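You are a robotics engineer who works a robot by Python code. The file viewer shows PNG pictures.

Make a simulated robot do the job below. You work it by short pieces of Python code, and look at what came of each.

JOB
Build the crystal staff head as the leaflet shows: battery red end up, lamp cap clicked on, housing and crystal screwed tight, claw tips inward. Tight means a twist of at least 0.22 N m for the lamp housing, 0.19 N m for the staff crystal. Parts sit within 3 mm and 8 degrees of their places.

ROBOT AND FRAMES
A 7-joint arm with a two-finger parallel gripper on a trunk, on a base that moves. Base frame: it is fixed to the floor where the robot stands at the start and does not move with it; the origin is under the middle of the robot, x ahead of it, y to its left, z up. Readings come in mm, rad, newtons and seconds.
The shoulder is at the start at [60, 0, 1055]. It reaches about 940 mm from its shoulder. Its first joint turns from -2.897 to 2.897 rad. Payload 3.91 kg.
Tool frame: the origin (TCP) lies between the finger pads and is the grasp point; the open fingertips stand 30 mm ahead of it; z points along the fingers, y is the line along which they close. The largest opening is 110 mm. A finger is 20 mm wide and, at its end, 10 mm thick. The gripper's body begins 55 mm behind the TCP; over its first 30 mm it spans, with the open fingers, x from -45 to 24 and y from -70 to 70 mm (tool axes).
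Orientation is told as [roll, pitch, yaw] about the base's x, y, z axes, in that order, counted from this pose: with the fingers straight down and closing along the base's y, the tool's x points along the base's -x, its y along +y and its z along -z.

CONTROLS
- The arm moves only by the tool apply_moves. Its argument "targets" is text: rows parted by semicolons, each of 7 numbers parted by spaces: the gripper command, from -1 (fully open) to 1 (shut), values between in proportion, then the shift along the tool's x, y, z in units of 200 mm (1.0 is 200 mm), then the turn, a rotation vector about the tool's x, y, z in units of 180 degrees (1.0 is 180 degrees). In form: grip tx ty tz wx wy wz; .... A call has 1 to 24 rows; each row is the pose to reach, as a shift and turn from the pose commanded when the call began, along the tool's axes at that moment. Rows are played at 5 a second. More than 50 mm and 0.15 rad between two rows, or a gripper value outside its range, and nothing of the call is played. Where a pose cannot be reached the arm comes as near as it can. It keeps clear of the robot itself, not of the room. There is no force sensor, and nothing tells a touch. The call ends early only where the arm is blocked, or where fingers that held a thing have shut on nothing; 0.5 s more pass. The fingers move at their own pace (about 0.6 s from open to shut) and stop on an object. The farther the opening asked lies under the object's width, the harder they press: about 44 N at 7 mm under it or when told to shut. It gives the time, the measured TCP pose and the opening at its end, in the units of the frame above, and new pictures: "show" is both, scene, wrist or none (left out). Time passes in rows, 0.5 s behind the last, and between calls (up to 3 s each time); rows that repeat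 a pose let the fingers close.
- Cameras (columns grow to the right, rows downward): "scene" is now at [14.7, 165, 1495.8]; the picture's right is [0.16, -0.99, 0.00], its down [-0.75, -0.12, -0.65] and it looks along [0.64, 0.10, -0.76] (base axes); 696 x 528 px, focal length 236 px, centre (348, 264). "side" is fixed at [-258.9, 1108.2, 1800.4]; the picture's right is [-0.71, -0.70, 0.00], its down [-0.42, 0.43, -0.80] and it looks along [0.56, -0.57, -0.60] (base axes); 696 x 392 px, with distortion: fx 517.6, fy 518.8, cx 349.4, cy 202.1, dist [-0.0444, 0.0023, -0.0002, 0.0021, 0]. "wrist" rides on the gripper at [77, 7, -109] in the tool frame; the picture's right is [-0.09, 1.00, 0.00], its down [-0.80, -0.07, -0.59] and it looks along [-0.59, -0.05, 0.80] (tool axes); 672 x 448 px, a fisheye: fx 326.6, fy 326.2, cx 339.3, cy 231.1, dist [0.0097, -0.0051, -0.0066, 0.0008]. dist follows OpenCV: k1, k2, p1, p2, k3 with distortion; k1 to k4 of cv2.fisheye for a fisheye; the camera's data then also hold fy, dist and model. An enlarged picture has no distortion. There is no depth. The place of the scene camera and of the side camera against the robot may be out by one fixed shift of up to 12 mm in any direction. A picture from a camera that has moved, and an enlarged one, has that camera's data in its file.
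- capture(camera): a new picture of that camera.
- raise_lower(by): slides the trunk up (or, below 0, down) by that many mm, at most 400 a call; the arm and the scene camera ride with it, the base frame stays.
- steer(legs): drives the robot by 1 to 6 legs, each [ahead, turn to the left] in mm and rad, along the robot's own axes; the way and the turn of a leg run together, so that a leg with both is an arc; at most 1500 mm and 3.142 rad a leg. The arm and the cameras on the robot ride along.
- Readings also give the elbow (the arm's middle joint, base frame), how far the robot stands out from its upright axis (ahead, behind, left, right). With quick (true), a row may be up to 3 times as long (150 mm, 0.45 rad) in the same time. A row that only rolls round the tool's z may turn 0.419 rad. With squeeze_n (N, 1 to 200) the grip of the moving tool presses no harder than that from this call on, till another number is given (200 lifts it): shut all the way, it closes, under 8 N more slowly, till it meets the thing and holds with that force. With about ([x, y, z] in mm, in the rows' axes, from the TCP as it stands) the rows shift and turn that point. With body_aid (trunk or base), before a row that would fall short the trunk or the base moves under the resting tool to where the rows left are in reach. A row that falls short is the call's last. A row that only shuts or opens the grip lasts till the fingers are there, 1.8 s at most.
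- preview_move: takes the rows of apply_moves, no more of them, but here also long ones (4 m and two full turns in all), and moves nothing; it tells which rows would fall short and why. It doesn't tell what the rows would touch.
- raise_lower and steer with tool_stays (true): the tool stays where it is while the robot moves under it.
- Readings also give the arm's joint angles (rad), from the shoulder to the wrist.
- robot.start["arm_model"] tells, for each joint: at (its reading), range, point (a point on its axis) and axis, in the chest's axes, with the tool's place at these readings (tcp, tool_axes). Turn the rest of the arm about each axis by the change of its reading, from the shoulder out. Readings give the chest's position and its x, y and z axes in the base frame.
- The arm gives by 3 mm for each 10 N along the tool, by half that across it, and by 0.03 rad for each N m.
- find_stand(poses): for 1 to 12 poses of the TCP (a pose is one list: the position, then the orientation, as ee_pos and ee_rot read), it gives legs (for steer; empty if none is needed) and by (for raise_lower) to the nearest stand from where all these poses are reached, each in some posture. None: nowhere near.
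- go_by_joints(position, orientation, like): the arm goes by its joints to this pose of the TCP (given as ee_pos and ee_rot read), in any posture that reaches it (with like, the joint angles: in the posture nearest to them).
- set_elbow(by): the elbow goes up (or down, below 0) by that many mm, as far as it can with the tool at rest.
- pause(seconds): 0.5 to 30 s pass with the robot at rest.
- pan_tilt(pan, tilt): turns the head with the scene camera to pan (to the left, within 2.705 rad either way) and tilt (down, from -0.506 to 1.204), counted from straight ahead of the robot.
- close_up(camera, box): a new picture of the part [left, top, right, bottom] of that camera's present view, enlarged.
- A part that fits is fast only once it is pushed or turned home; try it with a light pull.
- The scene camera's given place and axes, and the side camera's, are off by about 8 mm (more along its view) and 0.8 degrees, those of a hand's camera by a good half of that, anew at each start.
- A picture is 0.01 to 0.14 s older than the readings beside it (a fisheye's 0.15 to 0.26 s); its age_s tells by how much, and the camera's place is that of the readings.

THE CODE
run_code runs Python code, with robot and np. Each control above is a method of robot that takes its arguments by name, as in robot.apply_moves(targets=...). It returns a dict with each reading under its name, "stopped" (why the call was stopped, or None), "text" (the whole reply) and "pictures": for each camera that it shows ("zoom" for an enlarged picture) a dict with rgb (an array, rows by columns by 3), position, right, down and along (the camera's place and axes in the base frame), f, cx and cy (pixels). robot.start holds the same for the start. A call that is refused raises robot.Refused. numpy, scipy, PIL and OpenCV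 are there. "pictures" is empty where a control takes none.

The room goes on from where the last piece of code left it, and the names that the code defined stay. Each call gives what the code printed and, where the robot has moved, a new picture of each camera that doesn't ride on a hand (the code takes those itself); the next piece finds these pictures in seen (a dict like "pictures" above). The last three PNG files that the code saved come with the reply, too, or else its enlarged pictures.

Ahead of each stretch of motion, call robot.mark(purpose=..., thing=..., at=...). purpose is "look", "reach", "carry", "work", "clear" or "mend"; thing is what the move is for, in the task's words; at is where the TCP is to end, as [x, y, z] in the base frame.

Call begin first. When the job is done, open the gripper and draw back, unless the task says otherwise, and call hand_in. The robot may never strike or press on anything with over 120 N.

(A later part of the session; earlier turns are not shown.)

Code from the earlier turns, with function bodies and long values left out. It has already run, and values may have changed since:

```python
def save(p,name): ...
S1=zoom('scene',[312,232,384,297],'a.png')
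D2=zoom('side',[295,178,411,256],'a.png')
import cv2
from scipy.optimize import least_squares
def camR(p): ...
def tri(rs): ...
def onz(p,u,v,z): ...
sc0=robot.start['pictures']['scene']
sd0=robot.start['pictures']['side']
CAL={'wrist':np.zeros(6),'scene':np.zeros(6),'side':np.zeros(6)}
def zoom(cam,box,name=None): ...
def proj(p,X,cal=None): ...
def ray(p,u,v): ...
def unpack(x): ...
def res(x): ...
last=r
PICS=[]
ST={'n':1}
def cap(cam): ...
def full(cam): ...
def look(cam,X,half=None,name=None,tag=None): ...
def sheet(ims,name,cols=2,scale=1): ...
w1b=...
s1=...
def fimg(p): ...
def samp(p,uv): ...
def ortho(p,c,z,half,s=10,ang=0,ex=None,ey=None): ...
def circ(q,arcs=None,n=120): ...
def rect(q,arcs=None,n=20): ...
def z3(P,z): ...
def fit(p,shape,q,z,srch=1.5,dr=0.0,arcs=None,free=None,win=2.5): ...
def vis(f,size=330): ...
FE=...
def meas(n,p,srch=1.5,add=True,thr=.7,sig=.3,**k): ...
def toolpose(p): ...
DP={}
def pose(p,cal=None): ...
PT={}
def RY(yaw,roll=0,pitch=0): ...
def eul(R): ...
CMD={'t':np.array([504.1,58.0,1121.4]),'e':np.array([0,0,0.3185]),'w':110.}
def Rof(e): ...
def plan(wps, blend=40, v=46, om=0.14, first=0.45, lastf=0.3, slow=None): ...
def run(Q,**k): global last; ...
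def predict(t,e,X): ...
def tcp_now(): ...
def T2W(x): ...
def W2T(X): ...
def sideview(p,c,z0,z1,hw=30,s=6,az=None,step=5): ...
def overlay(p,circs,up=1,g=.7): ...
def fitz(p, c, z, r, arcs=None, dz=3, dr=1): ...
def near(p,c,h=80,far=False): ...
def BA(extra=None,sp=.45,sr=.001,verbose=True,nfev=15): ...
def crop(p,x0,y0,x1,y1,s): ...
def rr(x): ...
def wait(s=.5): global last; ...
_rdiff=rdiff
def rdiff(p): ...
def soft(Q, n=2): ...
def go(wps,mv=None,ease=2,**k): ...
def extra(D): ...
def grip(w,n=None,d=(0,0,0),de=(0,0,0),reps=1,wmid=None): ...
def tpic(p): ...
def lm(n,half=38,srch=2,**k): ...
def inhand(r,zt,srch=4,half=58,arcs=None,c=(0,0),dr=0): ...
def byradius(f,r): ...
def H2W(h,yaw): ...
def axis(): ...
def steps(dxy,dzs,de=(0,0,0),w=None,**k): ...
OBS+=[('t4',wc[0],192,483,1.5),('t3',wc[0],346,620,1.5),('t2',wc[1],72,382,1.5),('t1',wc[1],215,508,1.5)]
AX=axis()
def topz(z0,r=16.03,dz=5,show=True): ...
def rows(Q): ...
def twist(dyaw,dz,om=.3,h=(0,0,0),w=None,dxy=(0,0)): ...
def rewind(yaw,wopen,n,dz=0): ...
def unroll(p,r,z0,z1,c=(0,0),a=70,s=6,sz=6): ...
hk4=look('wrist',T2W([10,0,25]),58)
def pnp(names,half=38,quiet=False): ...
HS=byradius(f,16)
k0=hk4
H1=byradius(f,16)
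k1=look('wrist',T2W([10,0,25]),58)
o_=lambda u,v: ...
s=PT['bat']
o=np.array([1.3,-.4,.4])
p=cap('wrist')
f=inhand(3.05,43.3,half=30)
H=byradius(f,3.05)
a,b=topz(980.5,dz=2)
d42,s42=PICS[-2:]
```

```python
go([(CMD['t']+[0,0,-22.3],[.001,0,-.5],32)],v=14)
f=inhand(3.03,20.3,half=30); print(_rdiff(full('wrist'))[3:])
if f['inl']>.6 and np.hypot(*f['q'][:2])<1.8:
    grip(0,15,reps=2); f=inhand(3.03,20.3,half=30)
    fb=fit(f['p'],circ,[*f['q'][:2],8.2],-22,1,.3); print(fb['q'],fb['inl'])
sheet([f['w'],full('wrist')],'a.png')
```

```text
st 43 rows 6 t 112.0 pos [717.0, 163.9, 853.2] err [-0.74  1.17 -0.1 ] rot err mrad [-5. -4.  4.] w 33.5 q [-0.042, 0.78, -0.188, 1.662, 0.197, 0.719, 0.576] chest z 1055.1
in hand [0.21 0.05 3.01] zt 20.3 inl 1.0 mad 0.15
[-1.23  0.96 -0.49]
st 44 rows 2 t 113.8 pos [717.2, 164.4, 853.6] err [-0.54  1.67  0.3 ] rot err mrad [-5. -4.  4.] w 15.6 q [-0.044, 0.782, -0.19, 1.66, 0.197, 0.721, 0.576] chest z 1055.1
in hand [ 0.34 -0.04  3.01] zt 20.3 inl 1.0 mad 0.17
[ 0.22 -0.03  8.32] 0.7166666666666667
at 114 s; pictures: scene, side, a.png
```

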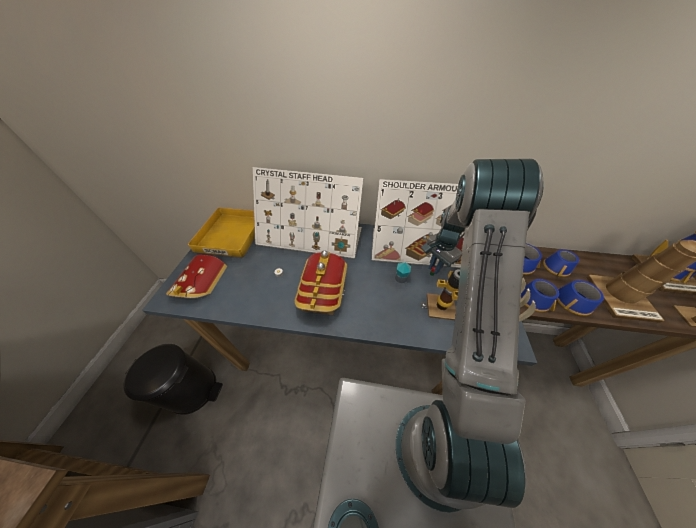

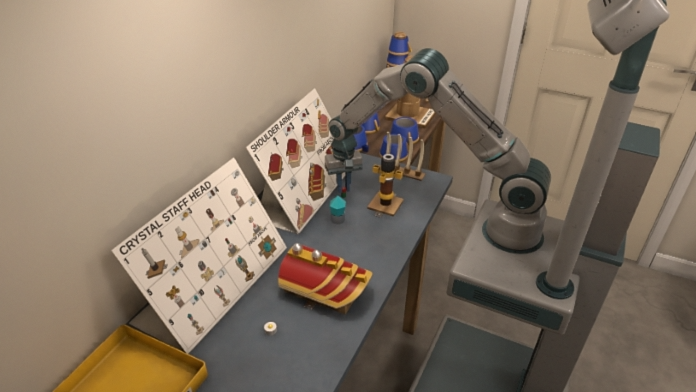

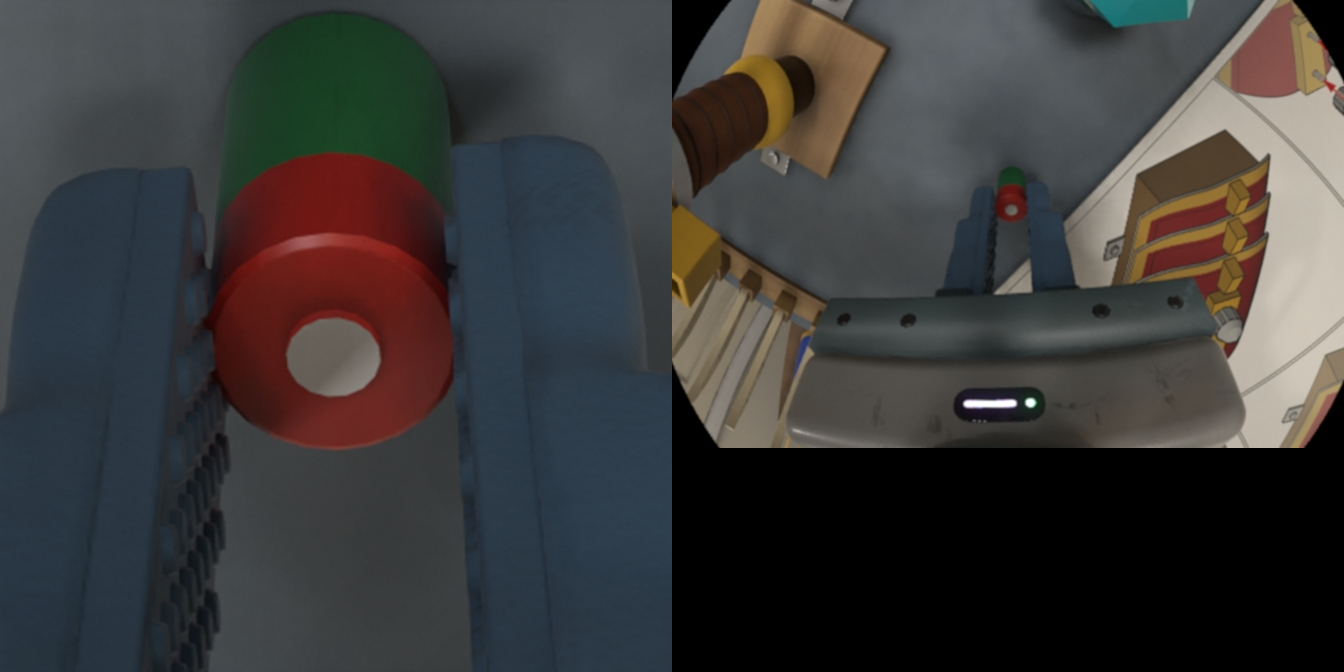

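```python
HS=np.array([*f['q'][:2],-20.3]); fb0=fit(f['p'],circ,[*HS[:2],7.9],-54.3,.8,arcs=[(-75,75)],free=[0,1]); print(fb0['q'])
o=np.array([1.0,-.8,.3]); e=np.array([0,0,-.55]); c=AX-H2W(HS,-.55)[:2]; PT['top']=np.r_[AX,980.5]
robot.mark(purpose='carry',thing='battery',at=[float(c[0]),float(c[1]),1011.5])
Q=soft(plan([(np.r_[CMD['t'][:2],1072],None,0),(np.r_[c,1072]-o,e,0),(np.r_[c,1039]-o,e,0)],blend=[50,16],slow=[(-20,12)])); run(np.r_[Q,Q[-1:]])
p=cap('wrist'); f=inhand(3.03,20.3,half=30)
fb=fit(f['p'],circ,[*HS[:2],7.9],-54.3,1.5,arcs=[(-75,75)],free=[0,1]); print(fb['q'],fb['inl'])
ft=inhand(16,58.5,half=36,arcs=[(-115,115)]); HT=byradius(ft,16); print(HT,last['ee_pos'][2]-980.5,toolpose(p)[1][2]-980.5)
s45=look('scene',[[*AX,1020],[*AX,830]],44); d45=look('side',[[*AX,1040],[*AX,900]],33)
sheet([overlay(ft['p'],[[*HT,16],[*fb['q'][:2],-54.3,7.9]]),p,s45,d45],'a.png')
```

```text
[0.45 0.09 7.9 ]
st 45 rows 15 t 116.9 pos [593.3, 97.5, 1038.9] err [ 1.42 -1.96  0.2 ] rot err mrad [-3. -1. -1.] w 15.6 q [-0.084, 0.197, -0.288, 2.016, 0.066, 0.941, 0.634] chest z 1055.1
in hand [ 0.33 -0.04  3.01] zt 20.3 inl 1.0 mad 0.19
[ 0.23 -0.08  7.9 ] 0.4166666666666667
in hand [-0.14  0.39 16.08] zt 58.5 inl 0.98 mad 0.12
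[  0.29   0.34 -57.66] 58.40000000000009 58.09461621391756
at 117 s; pictures: scene, side, a.png
```

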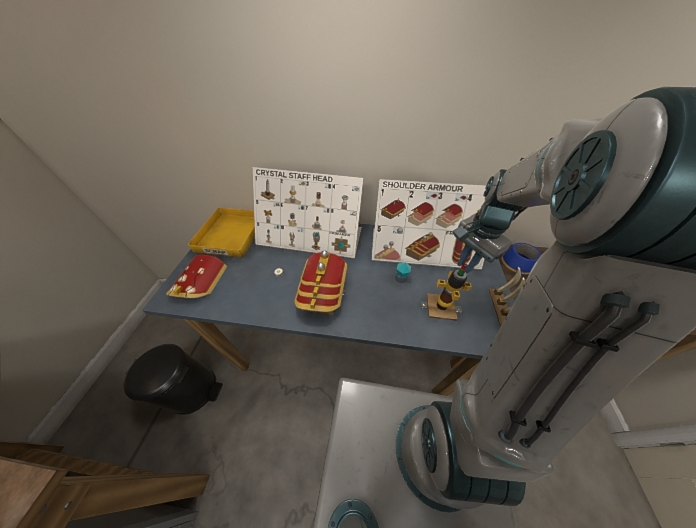

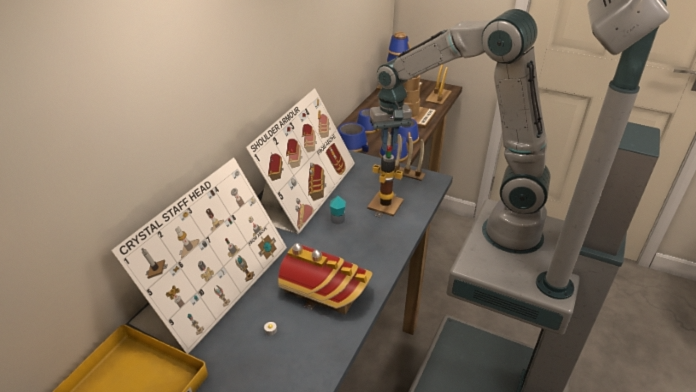

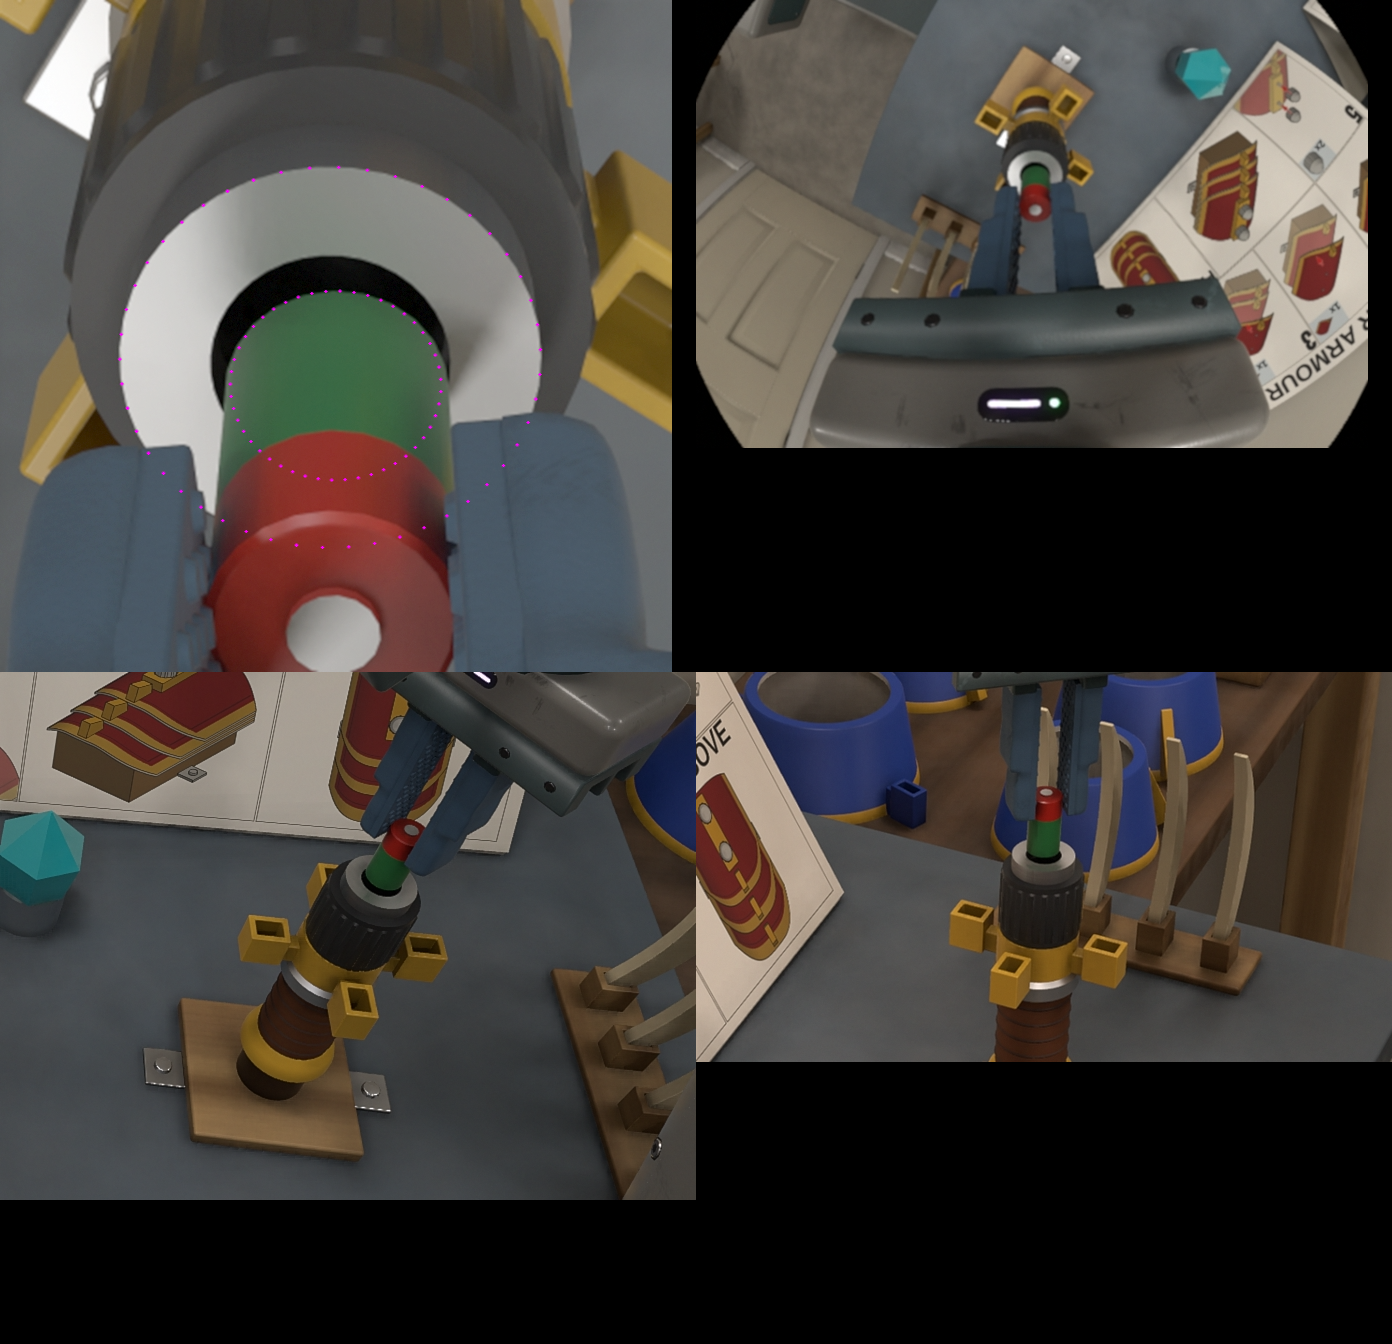

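```python
d=H2W([-.25,.38,0],-.55)
steps(d,[-1.2,-4,-9,-15,-21,-25,-26.9,-27.1])
f=inhand(3.03,20.3,half=40); ft=inhand(16,31.3,half=44,arcs=[(-55,55)]); print(byradius(ft,16))
d46=look('side',[[*AX,1040],[*AX,900]],33); print(fitz(d46,AX,991.3,3,dz=3,dr=0))
sheet([f['w'],d46],'a.png')
```

```text
st 46 rows 8 t 118.6 pos [592.7, 98.4, 1013.2] err [ 0.81 -0.61  1.6 ] rot err mrad [-3.  1. -1.] w 15.6 q [-0.077, 0.237, -0.283, 2.051, 0.084, 0.867, 0.618] chest z 1055.1
in hand [ 0.28 -0.05  3.  ] zt 20.3 inl 1.0 mad 0.19
in hand [ 0.86  0.38 15.87] zt 31.3 inl 1.0 mad 0.11
[  0.17   0.45 -32.46]
[991.05   3.  ]
at 119 s; pictures: scene, side, a.png
```

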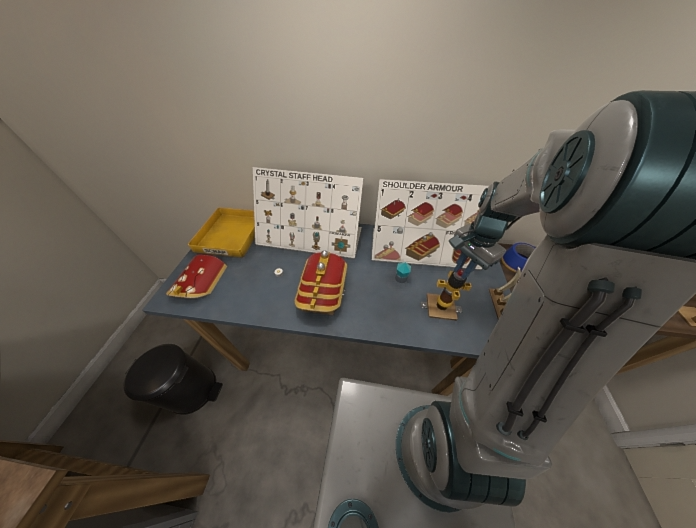

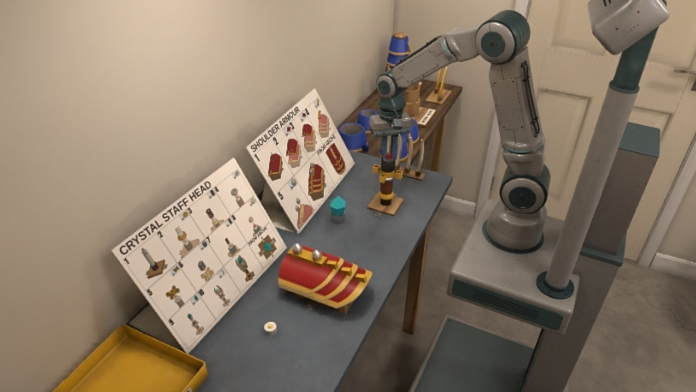

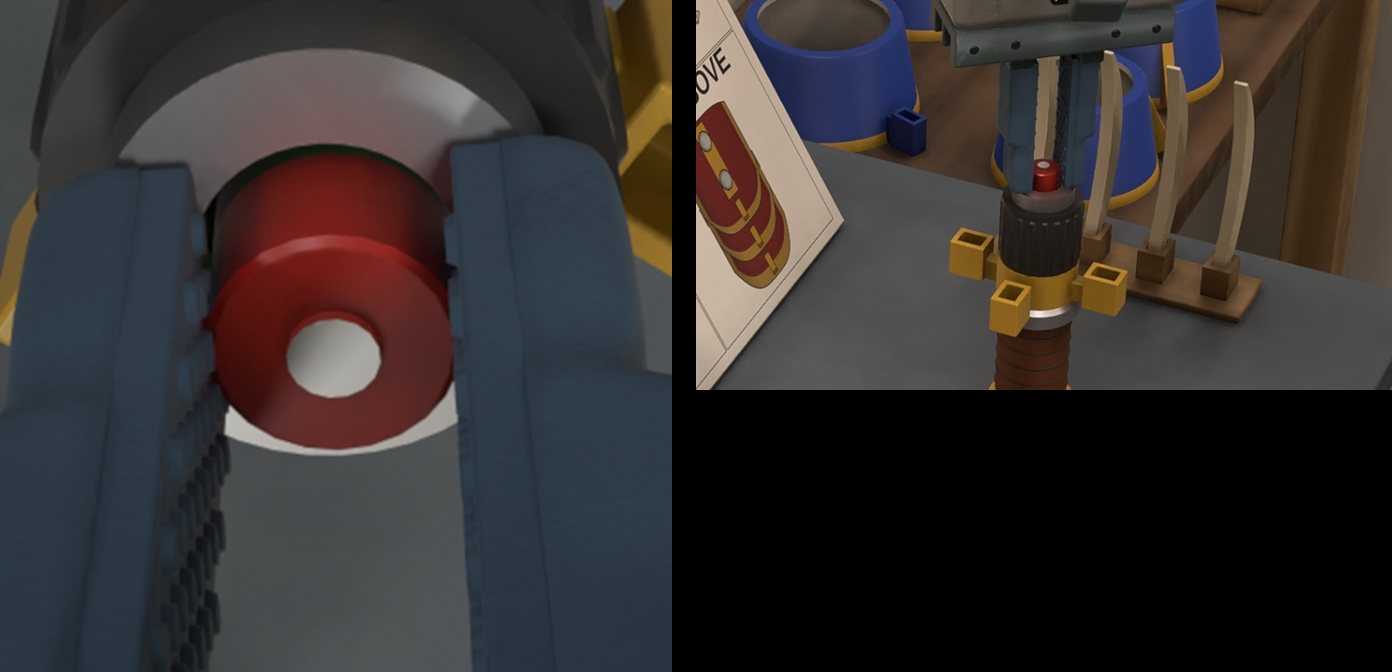

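```python
robot.mark(purpose='clear',thing='battery',at=[593,99,1045])
grip(44)
s=PT['cap']; print(s); robot.mark(purpose='reach',thing='lamp cap',at=[float(s[0]),float(s[1]),831.5])
o=np.array([.3,-.9,0])
Q=soft(plan([(np.r_[CMD['t'][:2],1052],-.55,46),(np.array([s[0],s[1],1005])-o,0.35,56),(np.array([s[0],s[1],862])-o,0.4,56)],blend=[18,80]))
pv=robot.preview_move(targets=rows(Q))['text']; print(pv); assert 'every row' in pv
run(Q)
p=cap('wrist'); f=inhand(14.5,862-s[2],half=40); H=byradius(f,14.5); print(H,_rdiff(p)[3:])
d48=look('side',[[*AX,1040],[*AX,900]],33); s48=look('scene',[[*AX,1020],[*AX,830]],44)
sheet([f['w'],p,d48,s48],'a.png')
```

```text
st 47 rows 1 t 119.2 pos [592.7, 98.5, 1013.1] err [ 0.81 -0.51  1.5 ] rot err mrad [-3. -1. -1.] w 43.5 q [-0.077, 0.237, -0.283, 2.051, 0.082, 0.867, 0.618] chest z 1055.1
[451.99 673.14 814.33]
every row is in reach
st 48 rows 21 t 123.5 pos [451.9, 674.3, 861.1] err [ 0.21  0.26 -0.9 ] rot err mrad [-4.  0. -3.] w 55.4 q [-0.803, 1.121, 0.117, 0.906, -0.117, 1.122, 0.827] chest z 1055.1
in hand [ 0.68 -0.25 14.38] zt 47.67 inl 0.99 mad 0.18
[ -0.06  -0.18 -49.03] [-0.77 -0.73 -1.3 ]
at 124 s; pictures: scene, side, a.png
```

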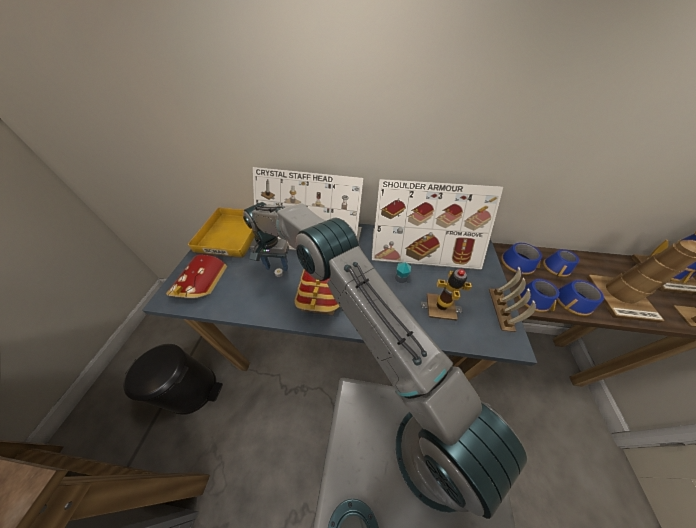

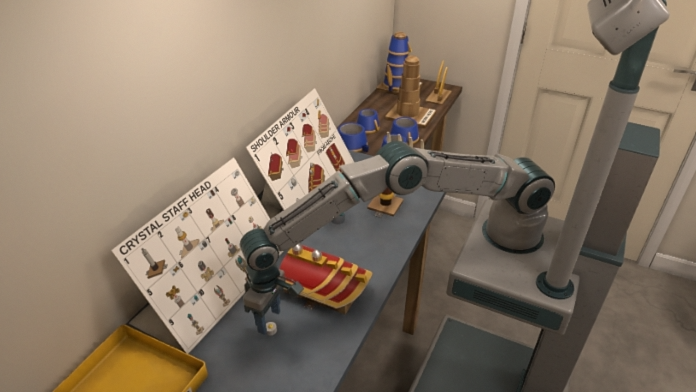

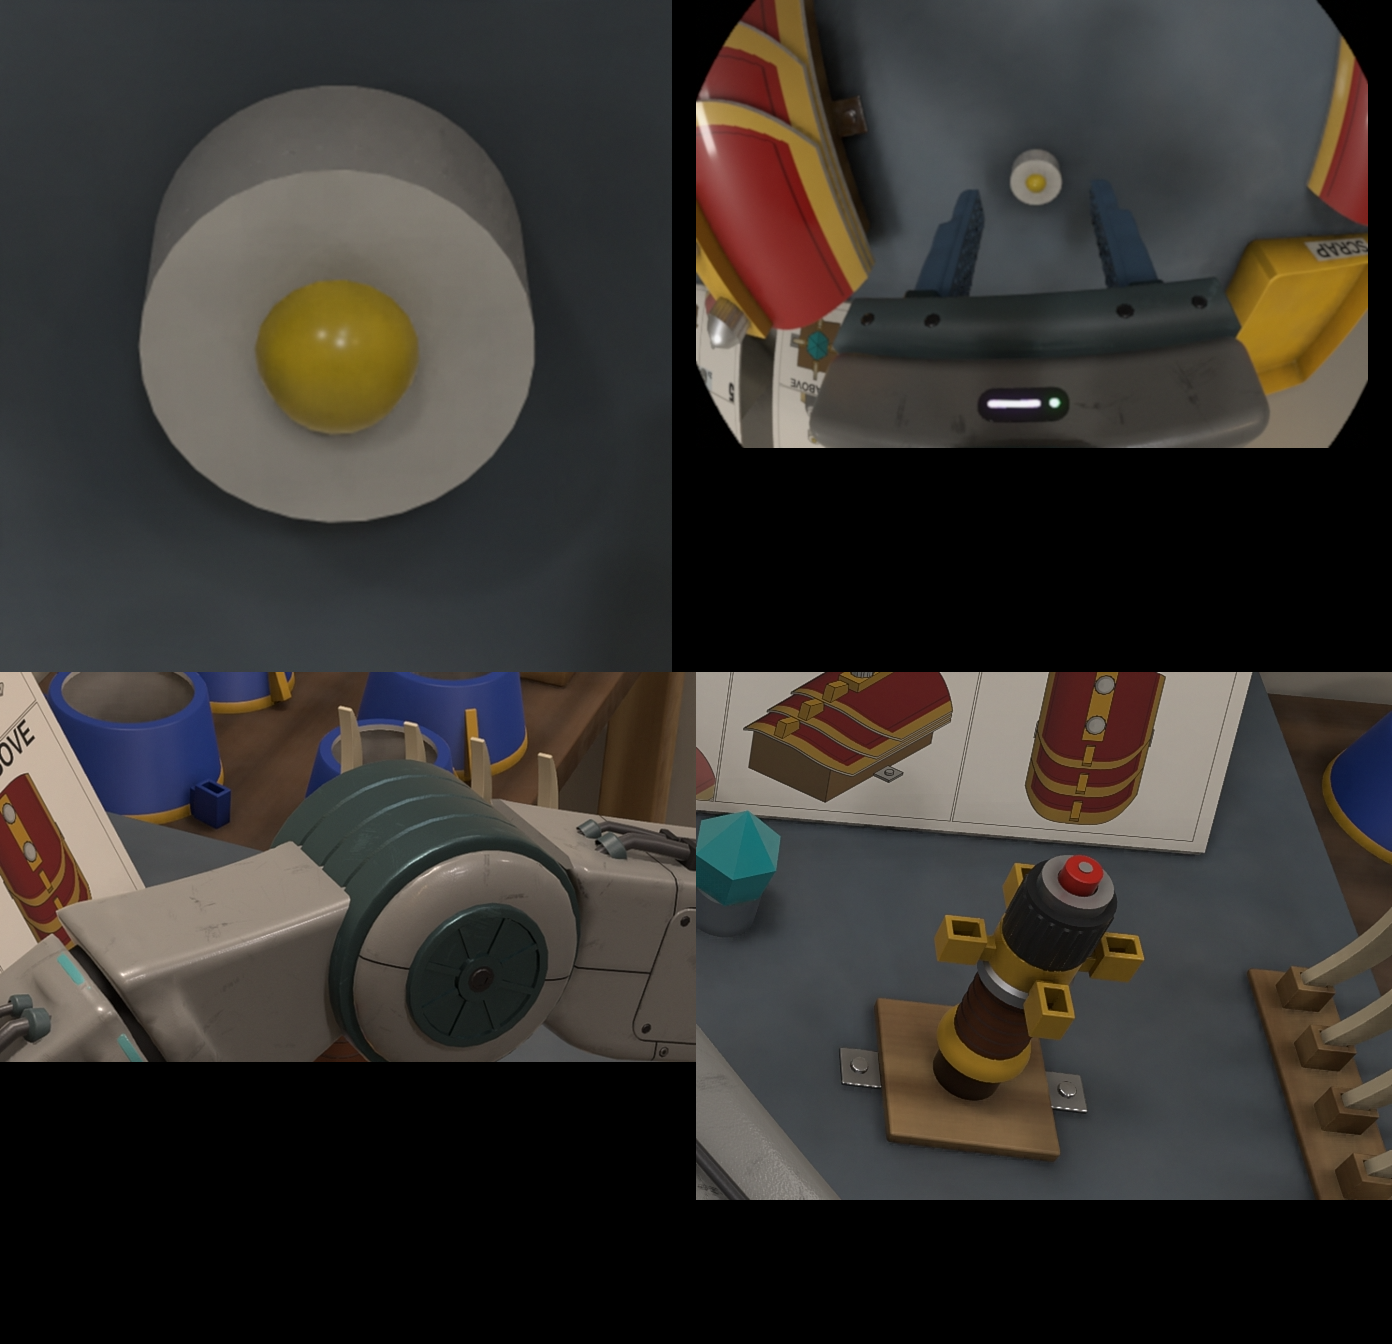

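```python
d=H2W([.4,-.25,0],.4)
go([(CMD['t']+[d[0],d[1],-29.9],[.002,0,.4],48)],v=15)
f=inhand(14.4,17.7,half=44); H=byradius(f,14.4); print(H,_rdiff(full('wrist'))[3:])
if f['inl']>.6 and np.hypot(*f['q'][:2])<1.8:
    grip(0,38,reps=2); f=inhand(14.4,-H[2],half=44); HS=byradius(f,14.4); print(HS, fitz(f['p'],HS,HS[2]-15,14.4,[(-70,70)],dr=0))
sheet([f['w'],full('wrist')],'a.png')
```

```text
st 49 rows 7 t 125.1 pos [450.1, 675.1, 832.2] err [-1.13  0.98  0.1 ] rot err mrad [-6.  2. -3.] w 48.5 q [-0.806, 1.164, 0.113, 0.904, -0.119, 1.082, 0.829] chest z 1055.1
in hand [ 0.13  0.27 14.46] zt 17.7 inl 1.0 mad 0.22
[  0.51   0.23 -17.13] [-1.91  0.67  0.75]
st 50 rows 2 t 126.3 pos [450.1, 675.1, 832.1] err [-1.13  0.98  0.  ] rot err mrad [ 0.  4. -2.] w 27.9 q [-0.803, 1.162, 0.115, 0.909, -0.117, 1.075, 0.827] chest z 1055.1
in hand [ 0.41 -0.08 14.42] zt 17.13 inl 0.84 mad 0.21
[  0.51  -0.09 -16.98] [-31.76  14.4 ]
at 126 s; pictures: scene, side, a.png
```

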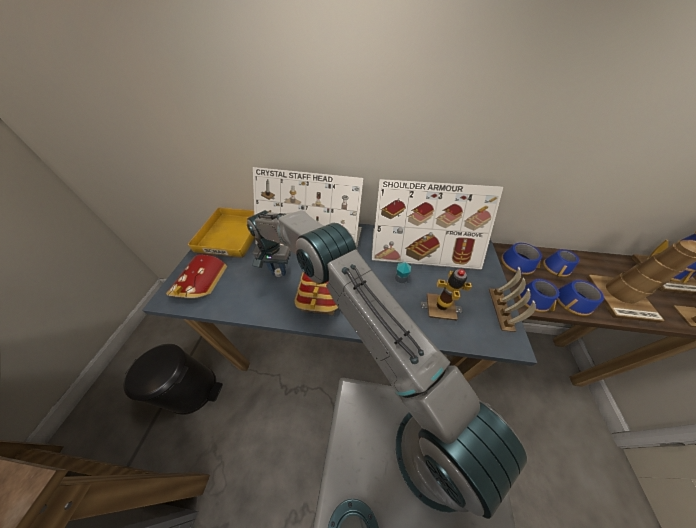

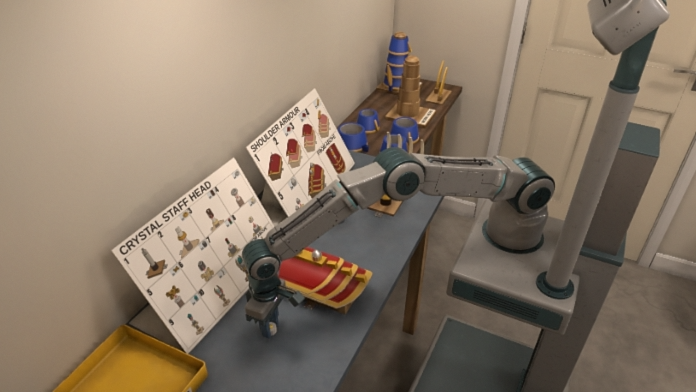

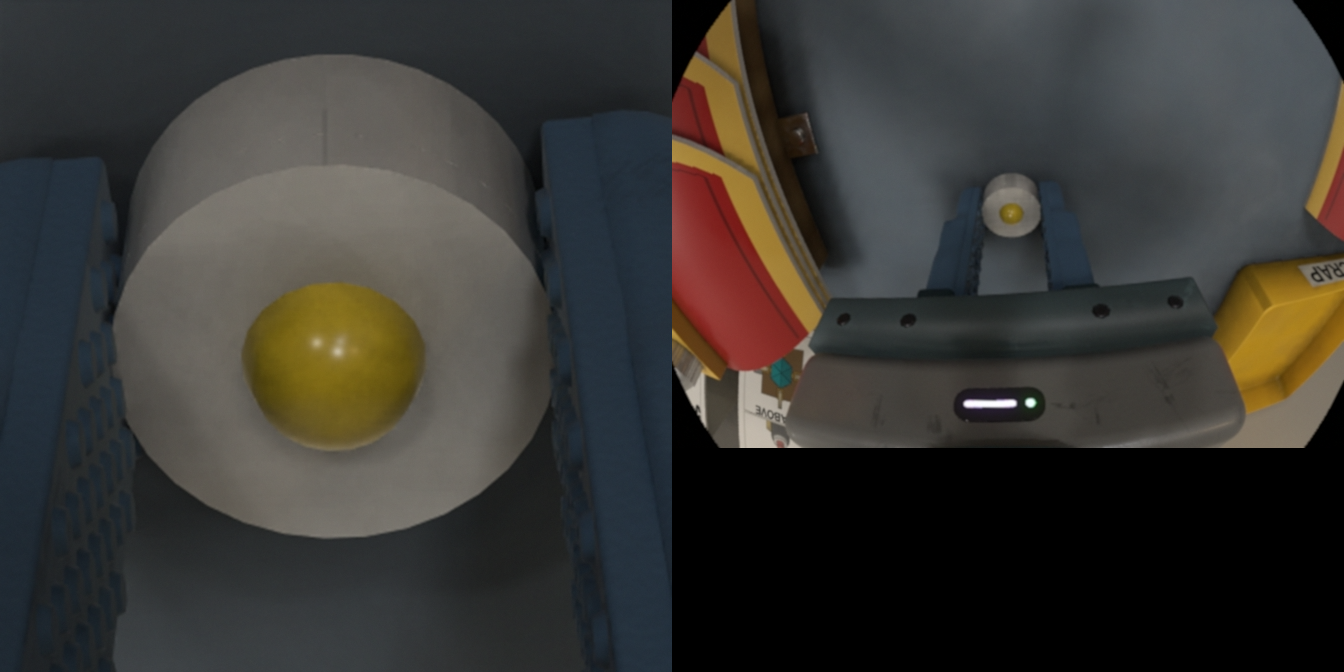

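```python
o=np.array([1.2,-1.0,.3]); e=np.array([0,0,-.55]); c=AX-H2W(HS,-.55)[:2]
robot.mark(purpose='carry',thing='lamp cap',at=[float(c[0]),float(c[1]),1012.3])
Q=soft(plan([(np.r_[CMD['t'][:2]+[-5,-5],1010],None,0),(np.r_[c,1064]-o,e,0),(np.r_[c,1026.8]-o,e,0)],blend=[70,18],slow=[(-18,14)])); Q=np.r_[Q,Q[-1:]][:24]
pv=robot.preview_move(targets=rows(Q))['text']; print(pv); assert 'every row' in pv
run(Q)
p=cap('wrist'); f=inhand(14.4,-HS[2],half=44); print(byradius(f,14.4))
ft=inhand(16,46.3,half=40,arcs=[(-70,70)]); print(byradius(ft,16),last['ee_pos'][2]-980.5,toolpose(p)[1][2]-980.5)
s51=look('scene',[[*AX,1020],[*AX,830]],44); d51=look('side',[[*AX,1040],[*AX,900]],33)
FE['k51']=(circ,[*AX,14.45],1009.8)
F=[meas('k51',f['w'],2.5),meas('k51',s51,2.5,thr=.55),meas('k51',d51,2.5,thr=.55),meas('top',ft['w'],2.5,arcs=near(p,AX,70),free=[0,1],sig=1.5),meas('top',s51,1,arcs=near(s51,AX,70),free=[0,1],thr=.5),meas('top',s48,1,thr=.5),meas('top',s45,1,thr=.5),lm('tabL',arcs=[0,1,2],free=[0,1,2,3],sig=2)]
BA(extra,sp=.8,sr=.0015,verbose=['stud','top','k51']); R,t=tcp_now(); print(t,eul(R)*1000,t-CMD['t'],W2T(PT['k51']))
sheet([ft['w'],p,s51,d51],'a.png')
```

```text
every row is in reach
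st 51 rows 23 t 131.0 pos [592.7, 99.2, 1025.7] err [ 0.91 -0.33 -0.8 ] rot err mrad [ 3. -2.  4.] w 27.9 q [-0.091, 0.211, -0.297, 2.037, 0.079, 0.901, 0.618] chest z 1055.1
in hand [ 0.52 -0.09 14.39] zt 16.98 inl 0.86 mad 0.22
[  0.48  -0.09 -17.04]
in hand [-0.32  0.79 16.02] zt 46.3 inl 1.0 mad 0.1
[ -0.18   0.78 -46.05] 45.200000000000045 46.296288091367614
k51 wrist 51 [591.21 100.35  14.4 ] 0.86 0.21 
k51 scene 51 [591.44  99.84  14.53] 0.69 0.13 
k51 side 51 [591.6  101.42  14.65] 0.78 0.16 
top wrist 51 [591.49  99.22  16.03] 1.0 0.11 
top scene 51 [592.41  98.91  16.03] 0.95 0.04 
top scene 48 [592.4   99.04  16.08] 0.87 0.06 
top scene 45 [592.41  98.92  16.07] 0.82 0.07 
tabL wrist 51 [572.03 152.3    0.34  22.85  20.6 ] 1.0 0.03 
wrist [-0.31 -0.37  0.09] cam in tool [  88.2     8.65 -114.5 ] sd [0.16 0.24 0.46] fg [ 9.54  0.37 29.82] cost 127.0 314
('wrist', 22) [ 0.58 -2.11  1.41] [-0.71  0.19  0.31]
('wrist', 25) [-0.69  0.29 -1.01] [-0.25 -0.72  0.6 ]
('wrist', 26) [ 0.56 -0.68 -0.99] [ 0.11  0.81 -0.42]
('wrist', 28) [ 0.44 -0.48 -0.34] [0.26 1.03 0.08]
('wrist', 31) [-0.06  0.83 -1.04] [-0.35 -0.33  0.81]
('wrist', 51) [-0.71 -0.92  0.84] [ 1.22 -0.42 -0.39]
k51 [ 593.05   99.49 1008.3 ] [0.5 0.5 0.7]
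stud [592.58  98.87 949.6 ] [0.22 0.17 0.51]
top [592.62  98.85 980.41] [0.44 0.46 0.68]
[ 592.79   99.55 1026.41] [   2.58   -1.35 -546.82] [ 1.    0.02 -0.09] [-0.24  0.03 18.11]
at 131 s; pictures: scene, side, a.png
```

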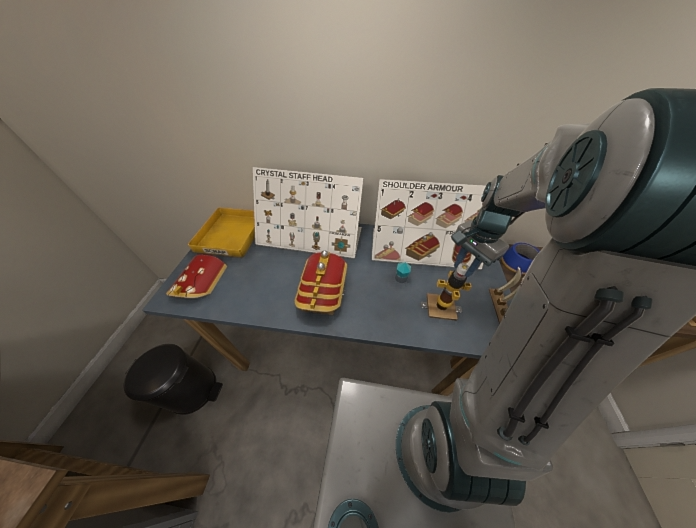

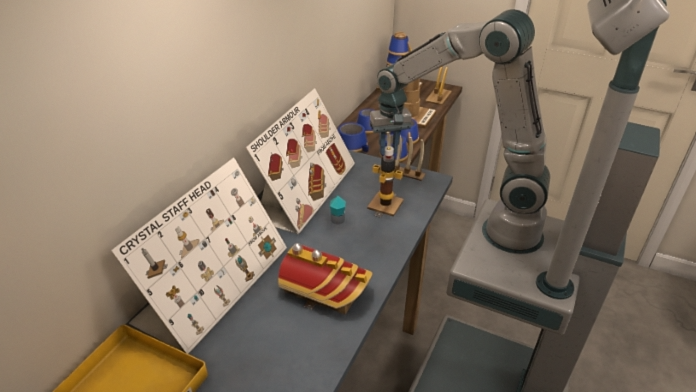

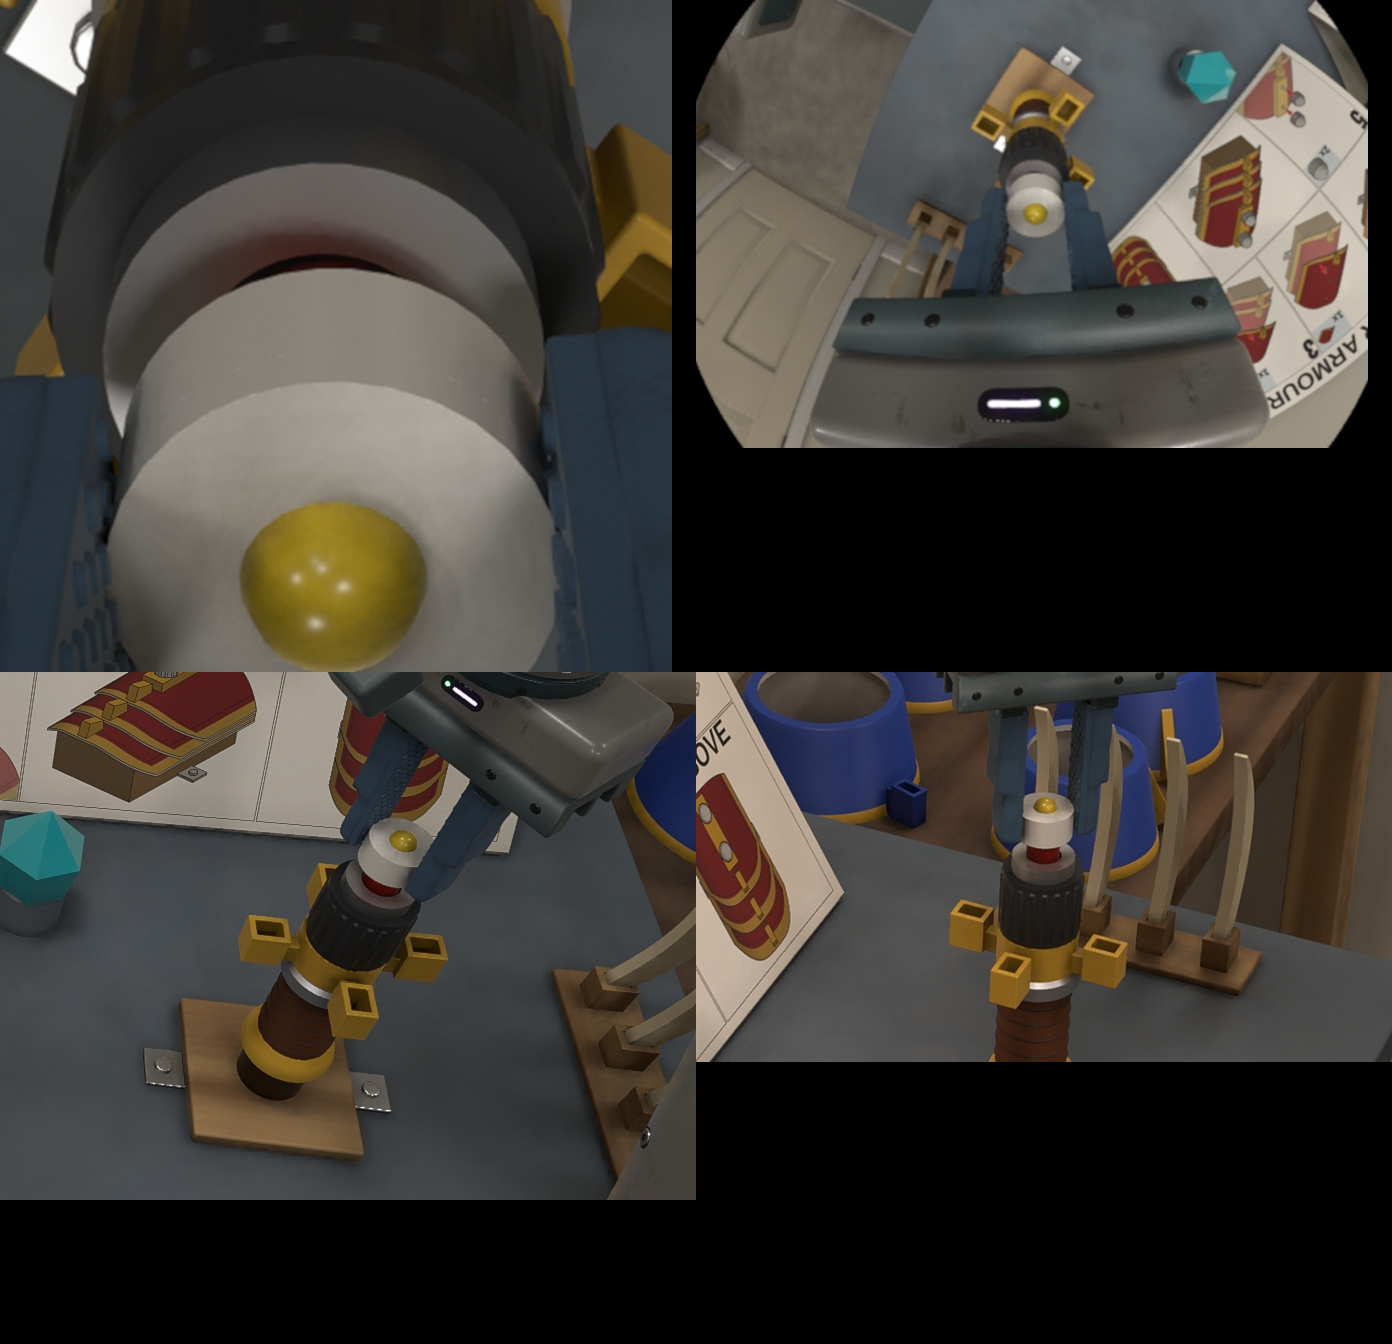

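```python
HS=W2T(PT['k51'])*[1,-1,-1]; d=PT['top'][:2]-PT['k51'][:2]; ZK=CMD['t'][2]-PT['k51'][2]
robot.mark(purpose='work',thing='lamp cap',at=[float(AX[0]),float(AX[1]),1013])
steps(d,[-.6,-1.8,-4,-7,-10,-12.5,-15,-17.5,-19,-19])
def capstate():
    f=inhand(14.5,-HS[2],half=44); print(byradius(f,14.5),'free top would be',CMD['t'][2]-ZK)
    a,b=topz(997,14.55,dz=4); w=look('wrist',[*AX,985],44); ft=fit(tpic(w),circ,[0,0,16],-33,2.5,arcs=[(-50,50)],free=[0,1]); print(ft['q'])
    sheet([w,f['w'],a,b],'a.png')
capstate()
```

```text
st 52 rows 10 t 133.1 pos [592.6, 97.9, 1013.5] err [ 1.24 -0.99  6.  ] rot err mrad [ 4. -2.  4.] w 27.9 q [-0.084, 0.232, -0.293, 2.053, 0.089, 0.866, 0.606] chest z 1054.1
in hand [-0.24 -0.02 14.49] zt 18.11 inl 0.88 mad 0.19
[ -0.28  -0.02 -18.17] free top would be 989.297924809558
top by side [592.59  98.86 995.65] 0.78 by scene [592.6   98.83 995.44] 0.72
[-0.  0. 16.]
at 133 s; pictures: scene, side, a.png
```

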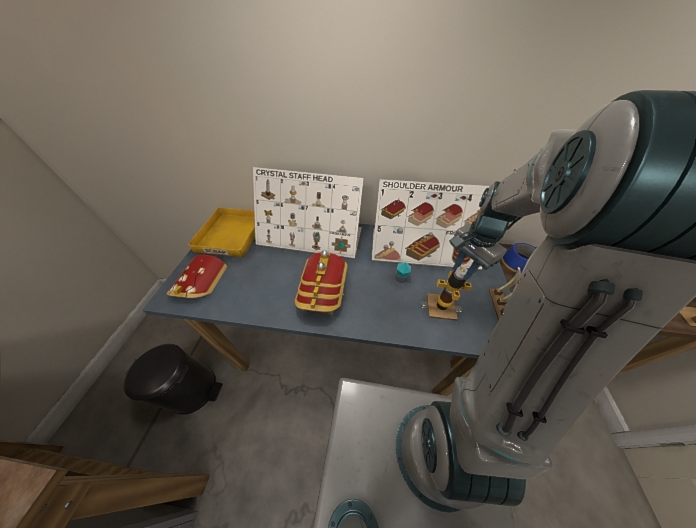

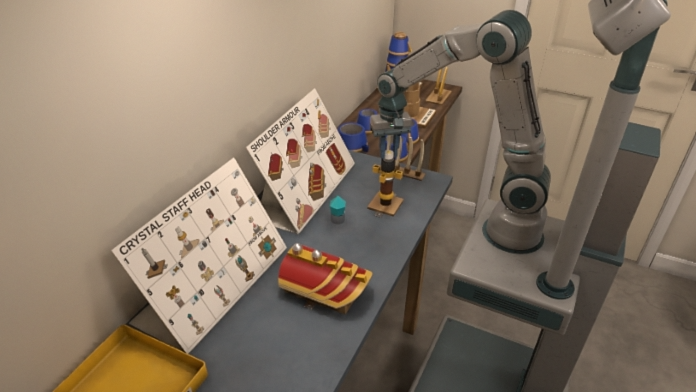

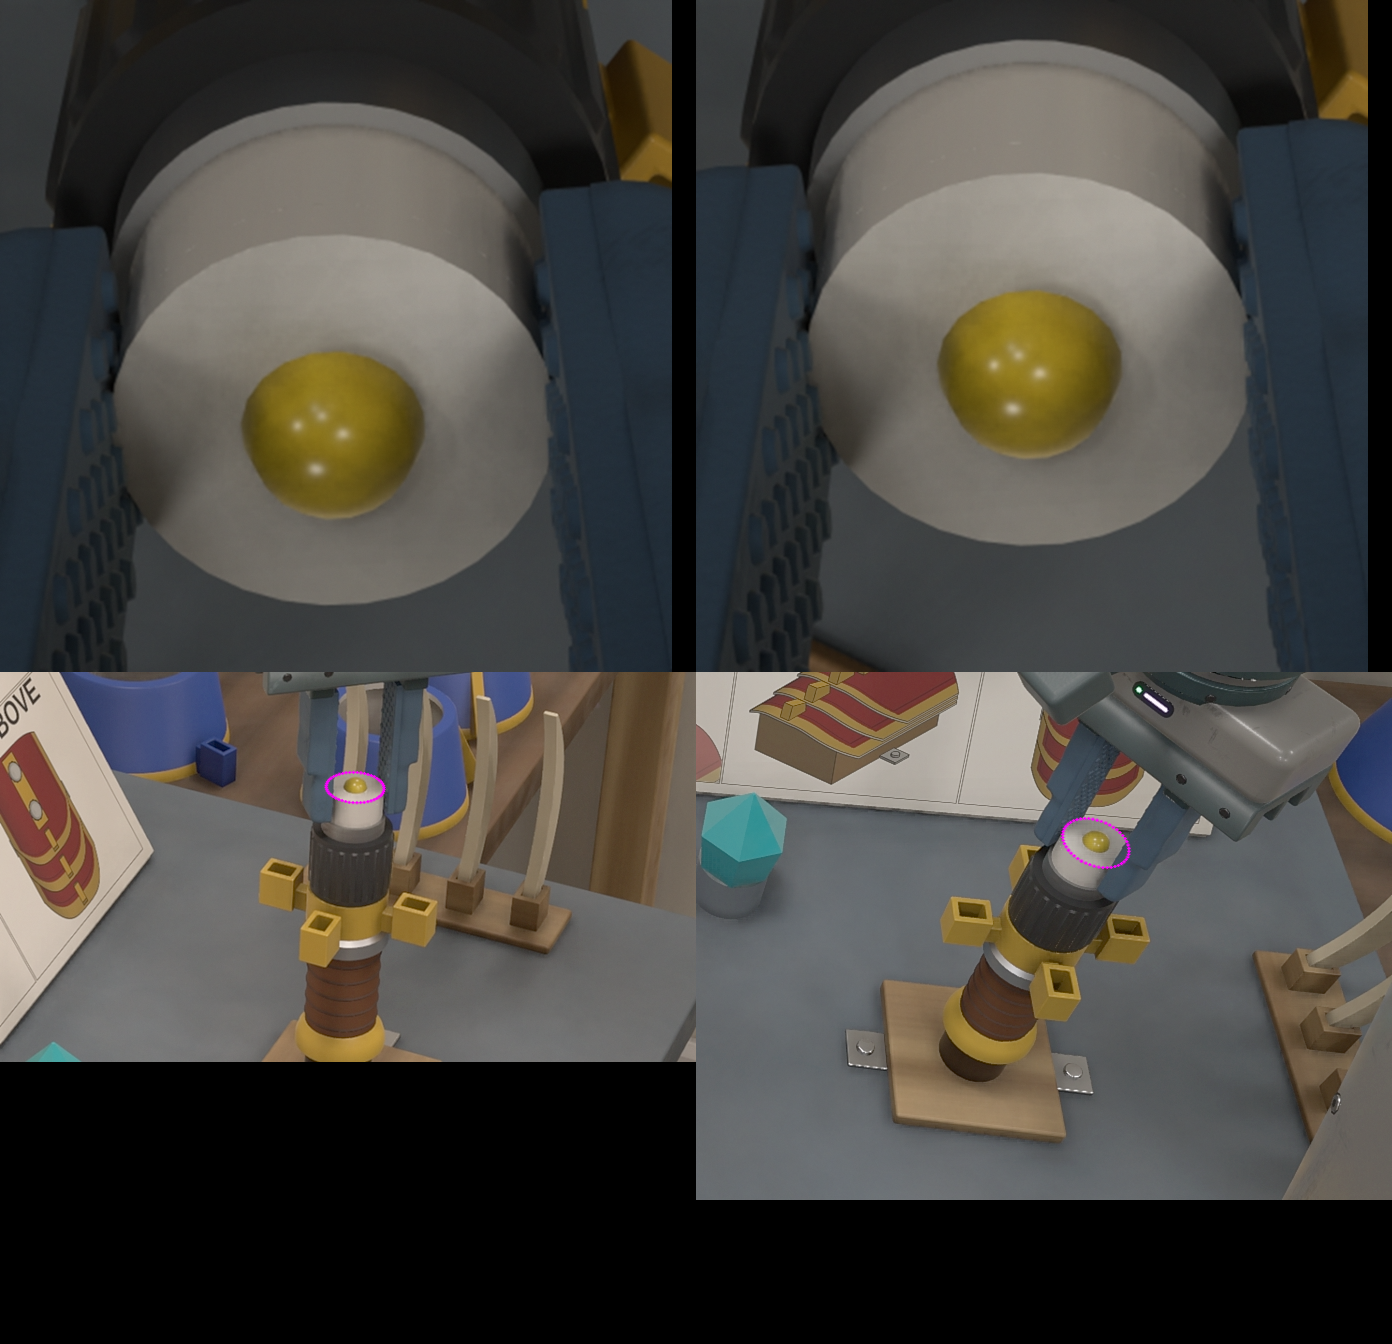

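```python
steps((0,0),[3,6,7.5,8.3,8.3,8.3])
capstate()
```

```text
st 53 rows 6 t 134.4 pos [592.7, 97.9, 1013.5] err [ 1.34 -0.99 -2.3 ] rot err mrad [2. 1. 4.] w 27.9 q [-0.084, 0.23, -0.293, 2.054, 0.087, 0.869, 0.606] chest z 1054.6
in hand [-0.23 -0.02 14.49] zt 18.11 inl 0.87 mad 0.16
[ -0.28  -0.02 -18.19] free top would be 997.597924809558
top by side [592.59  98.86 995.69] 0.82 by scene [592.6   98.83 995.49] 0.74
[-0.  0. 16.]
at 134 s; pictures: scene, side, a.png
```

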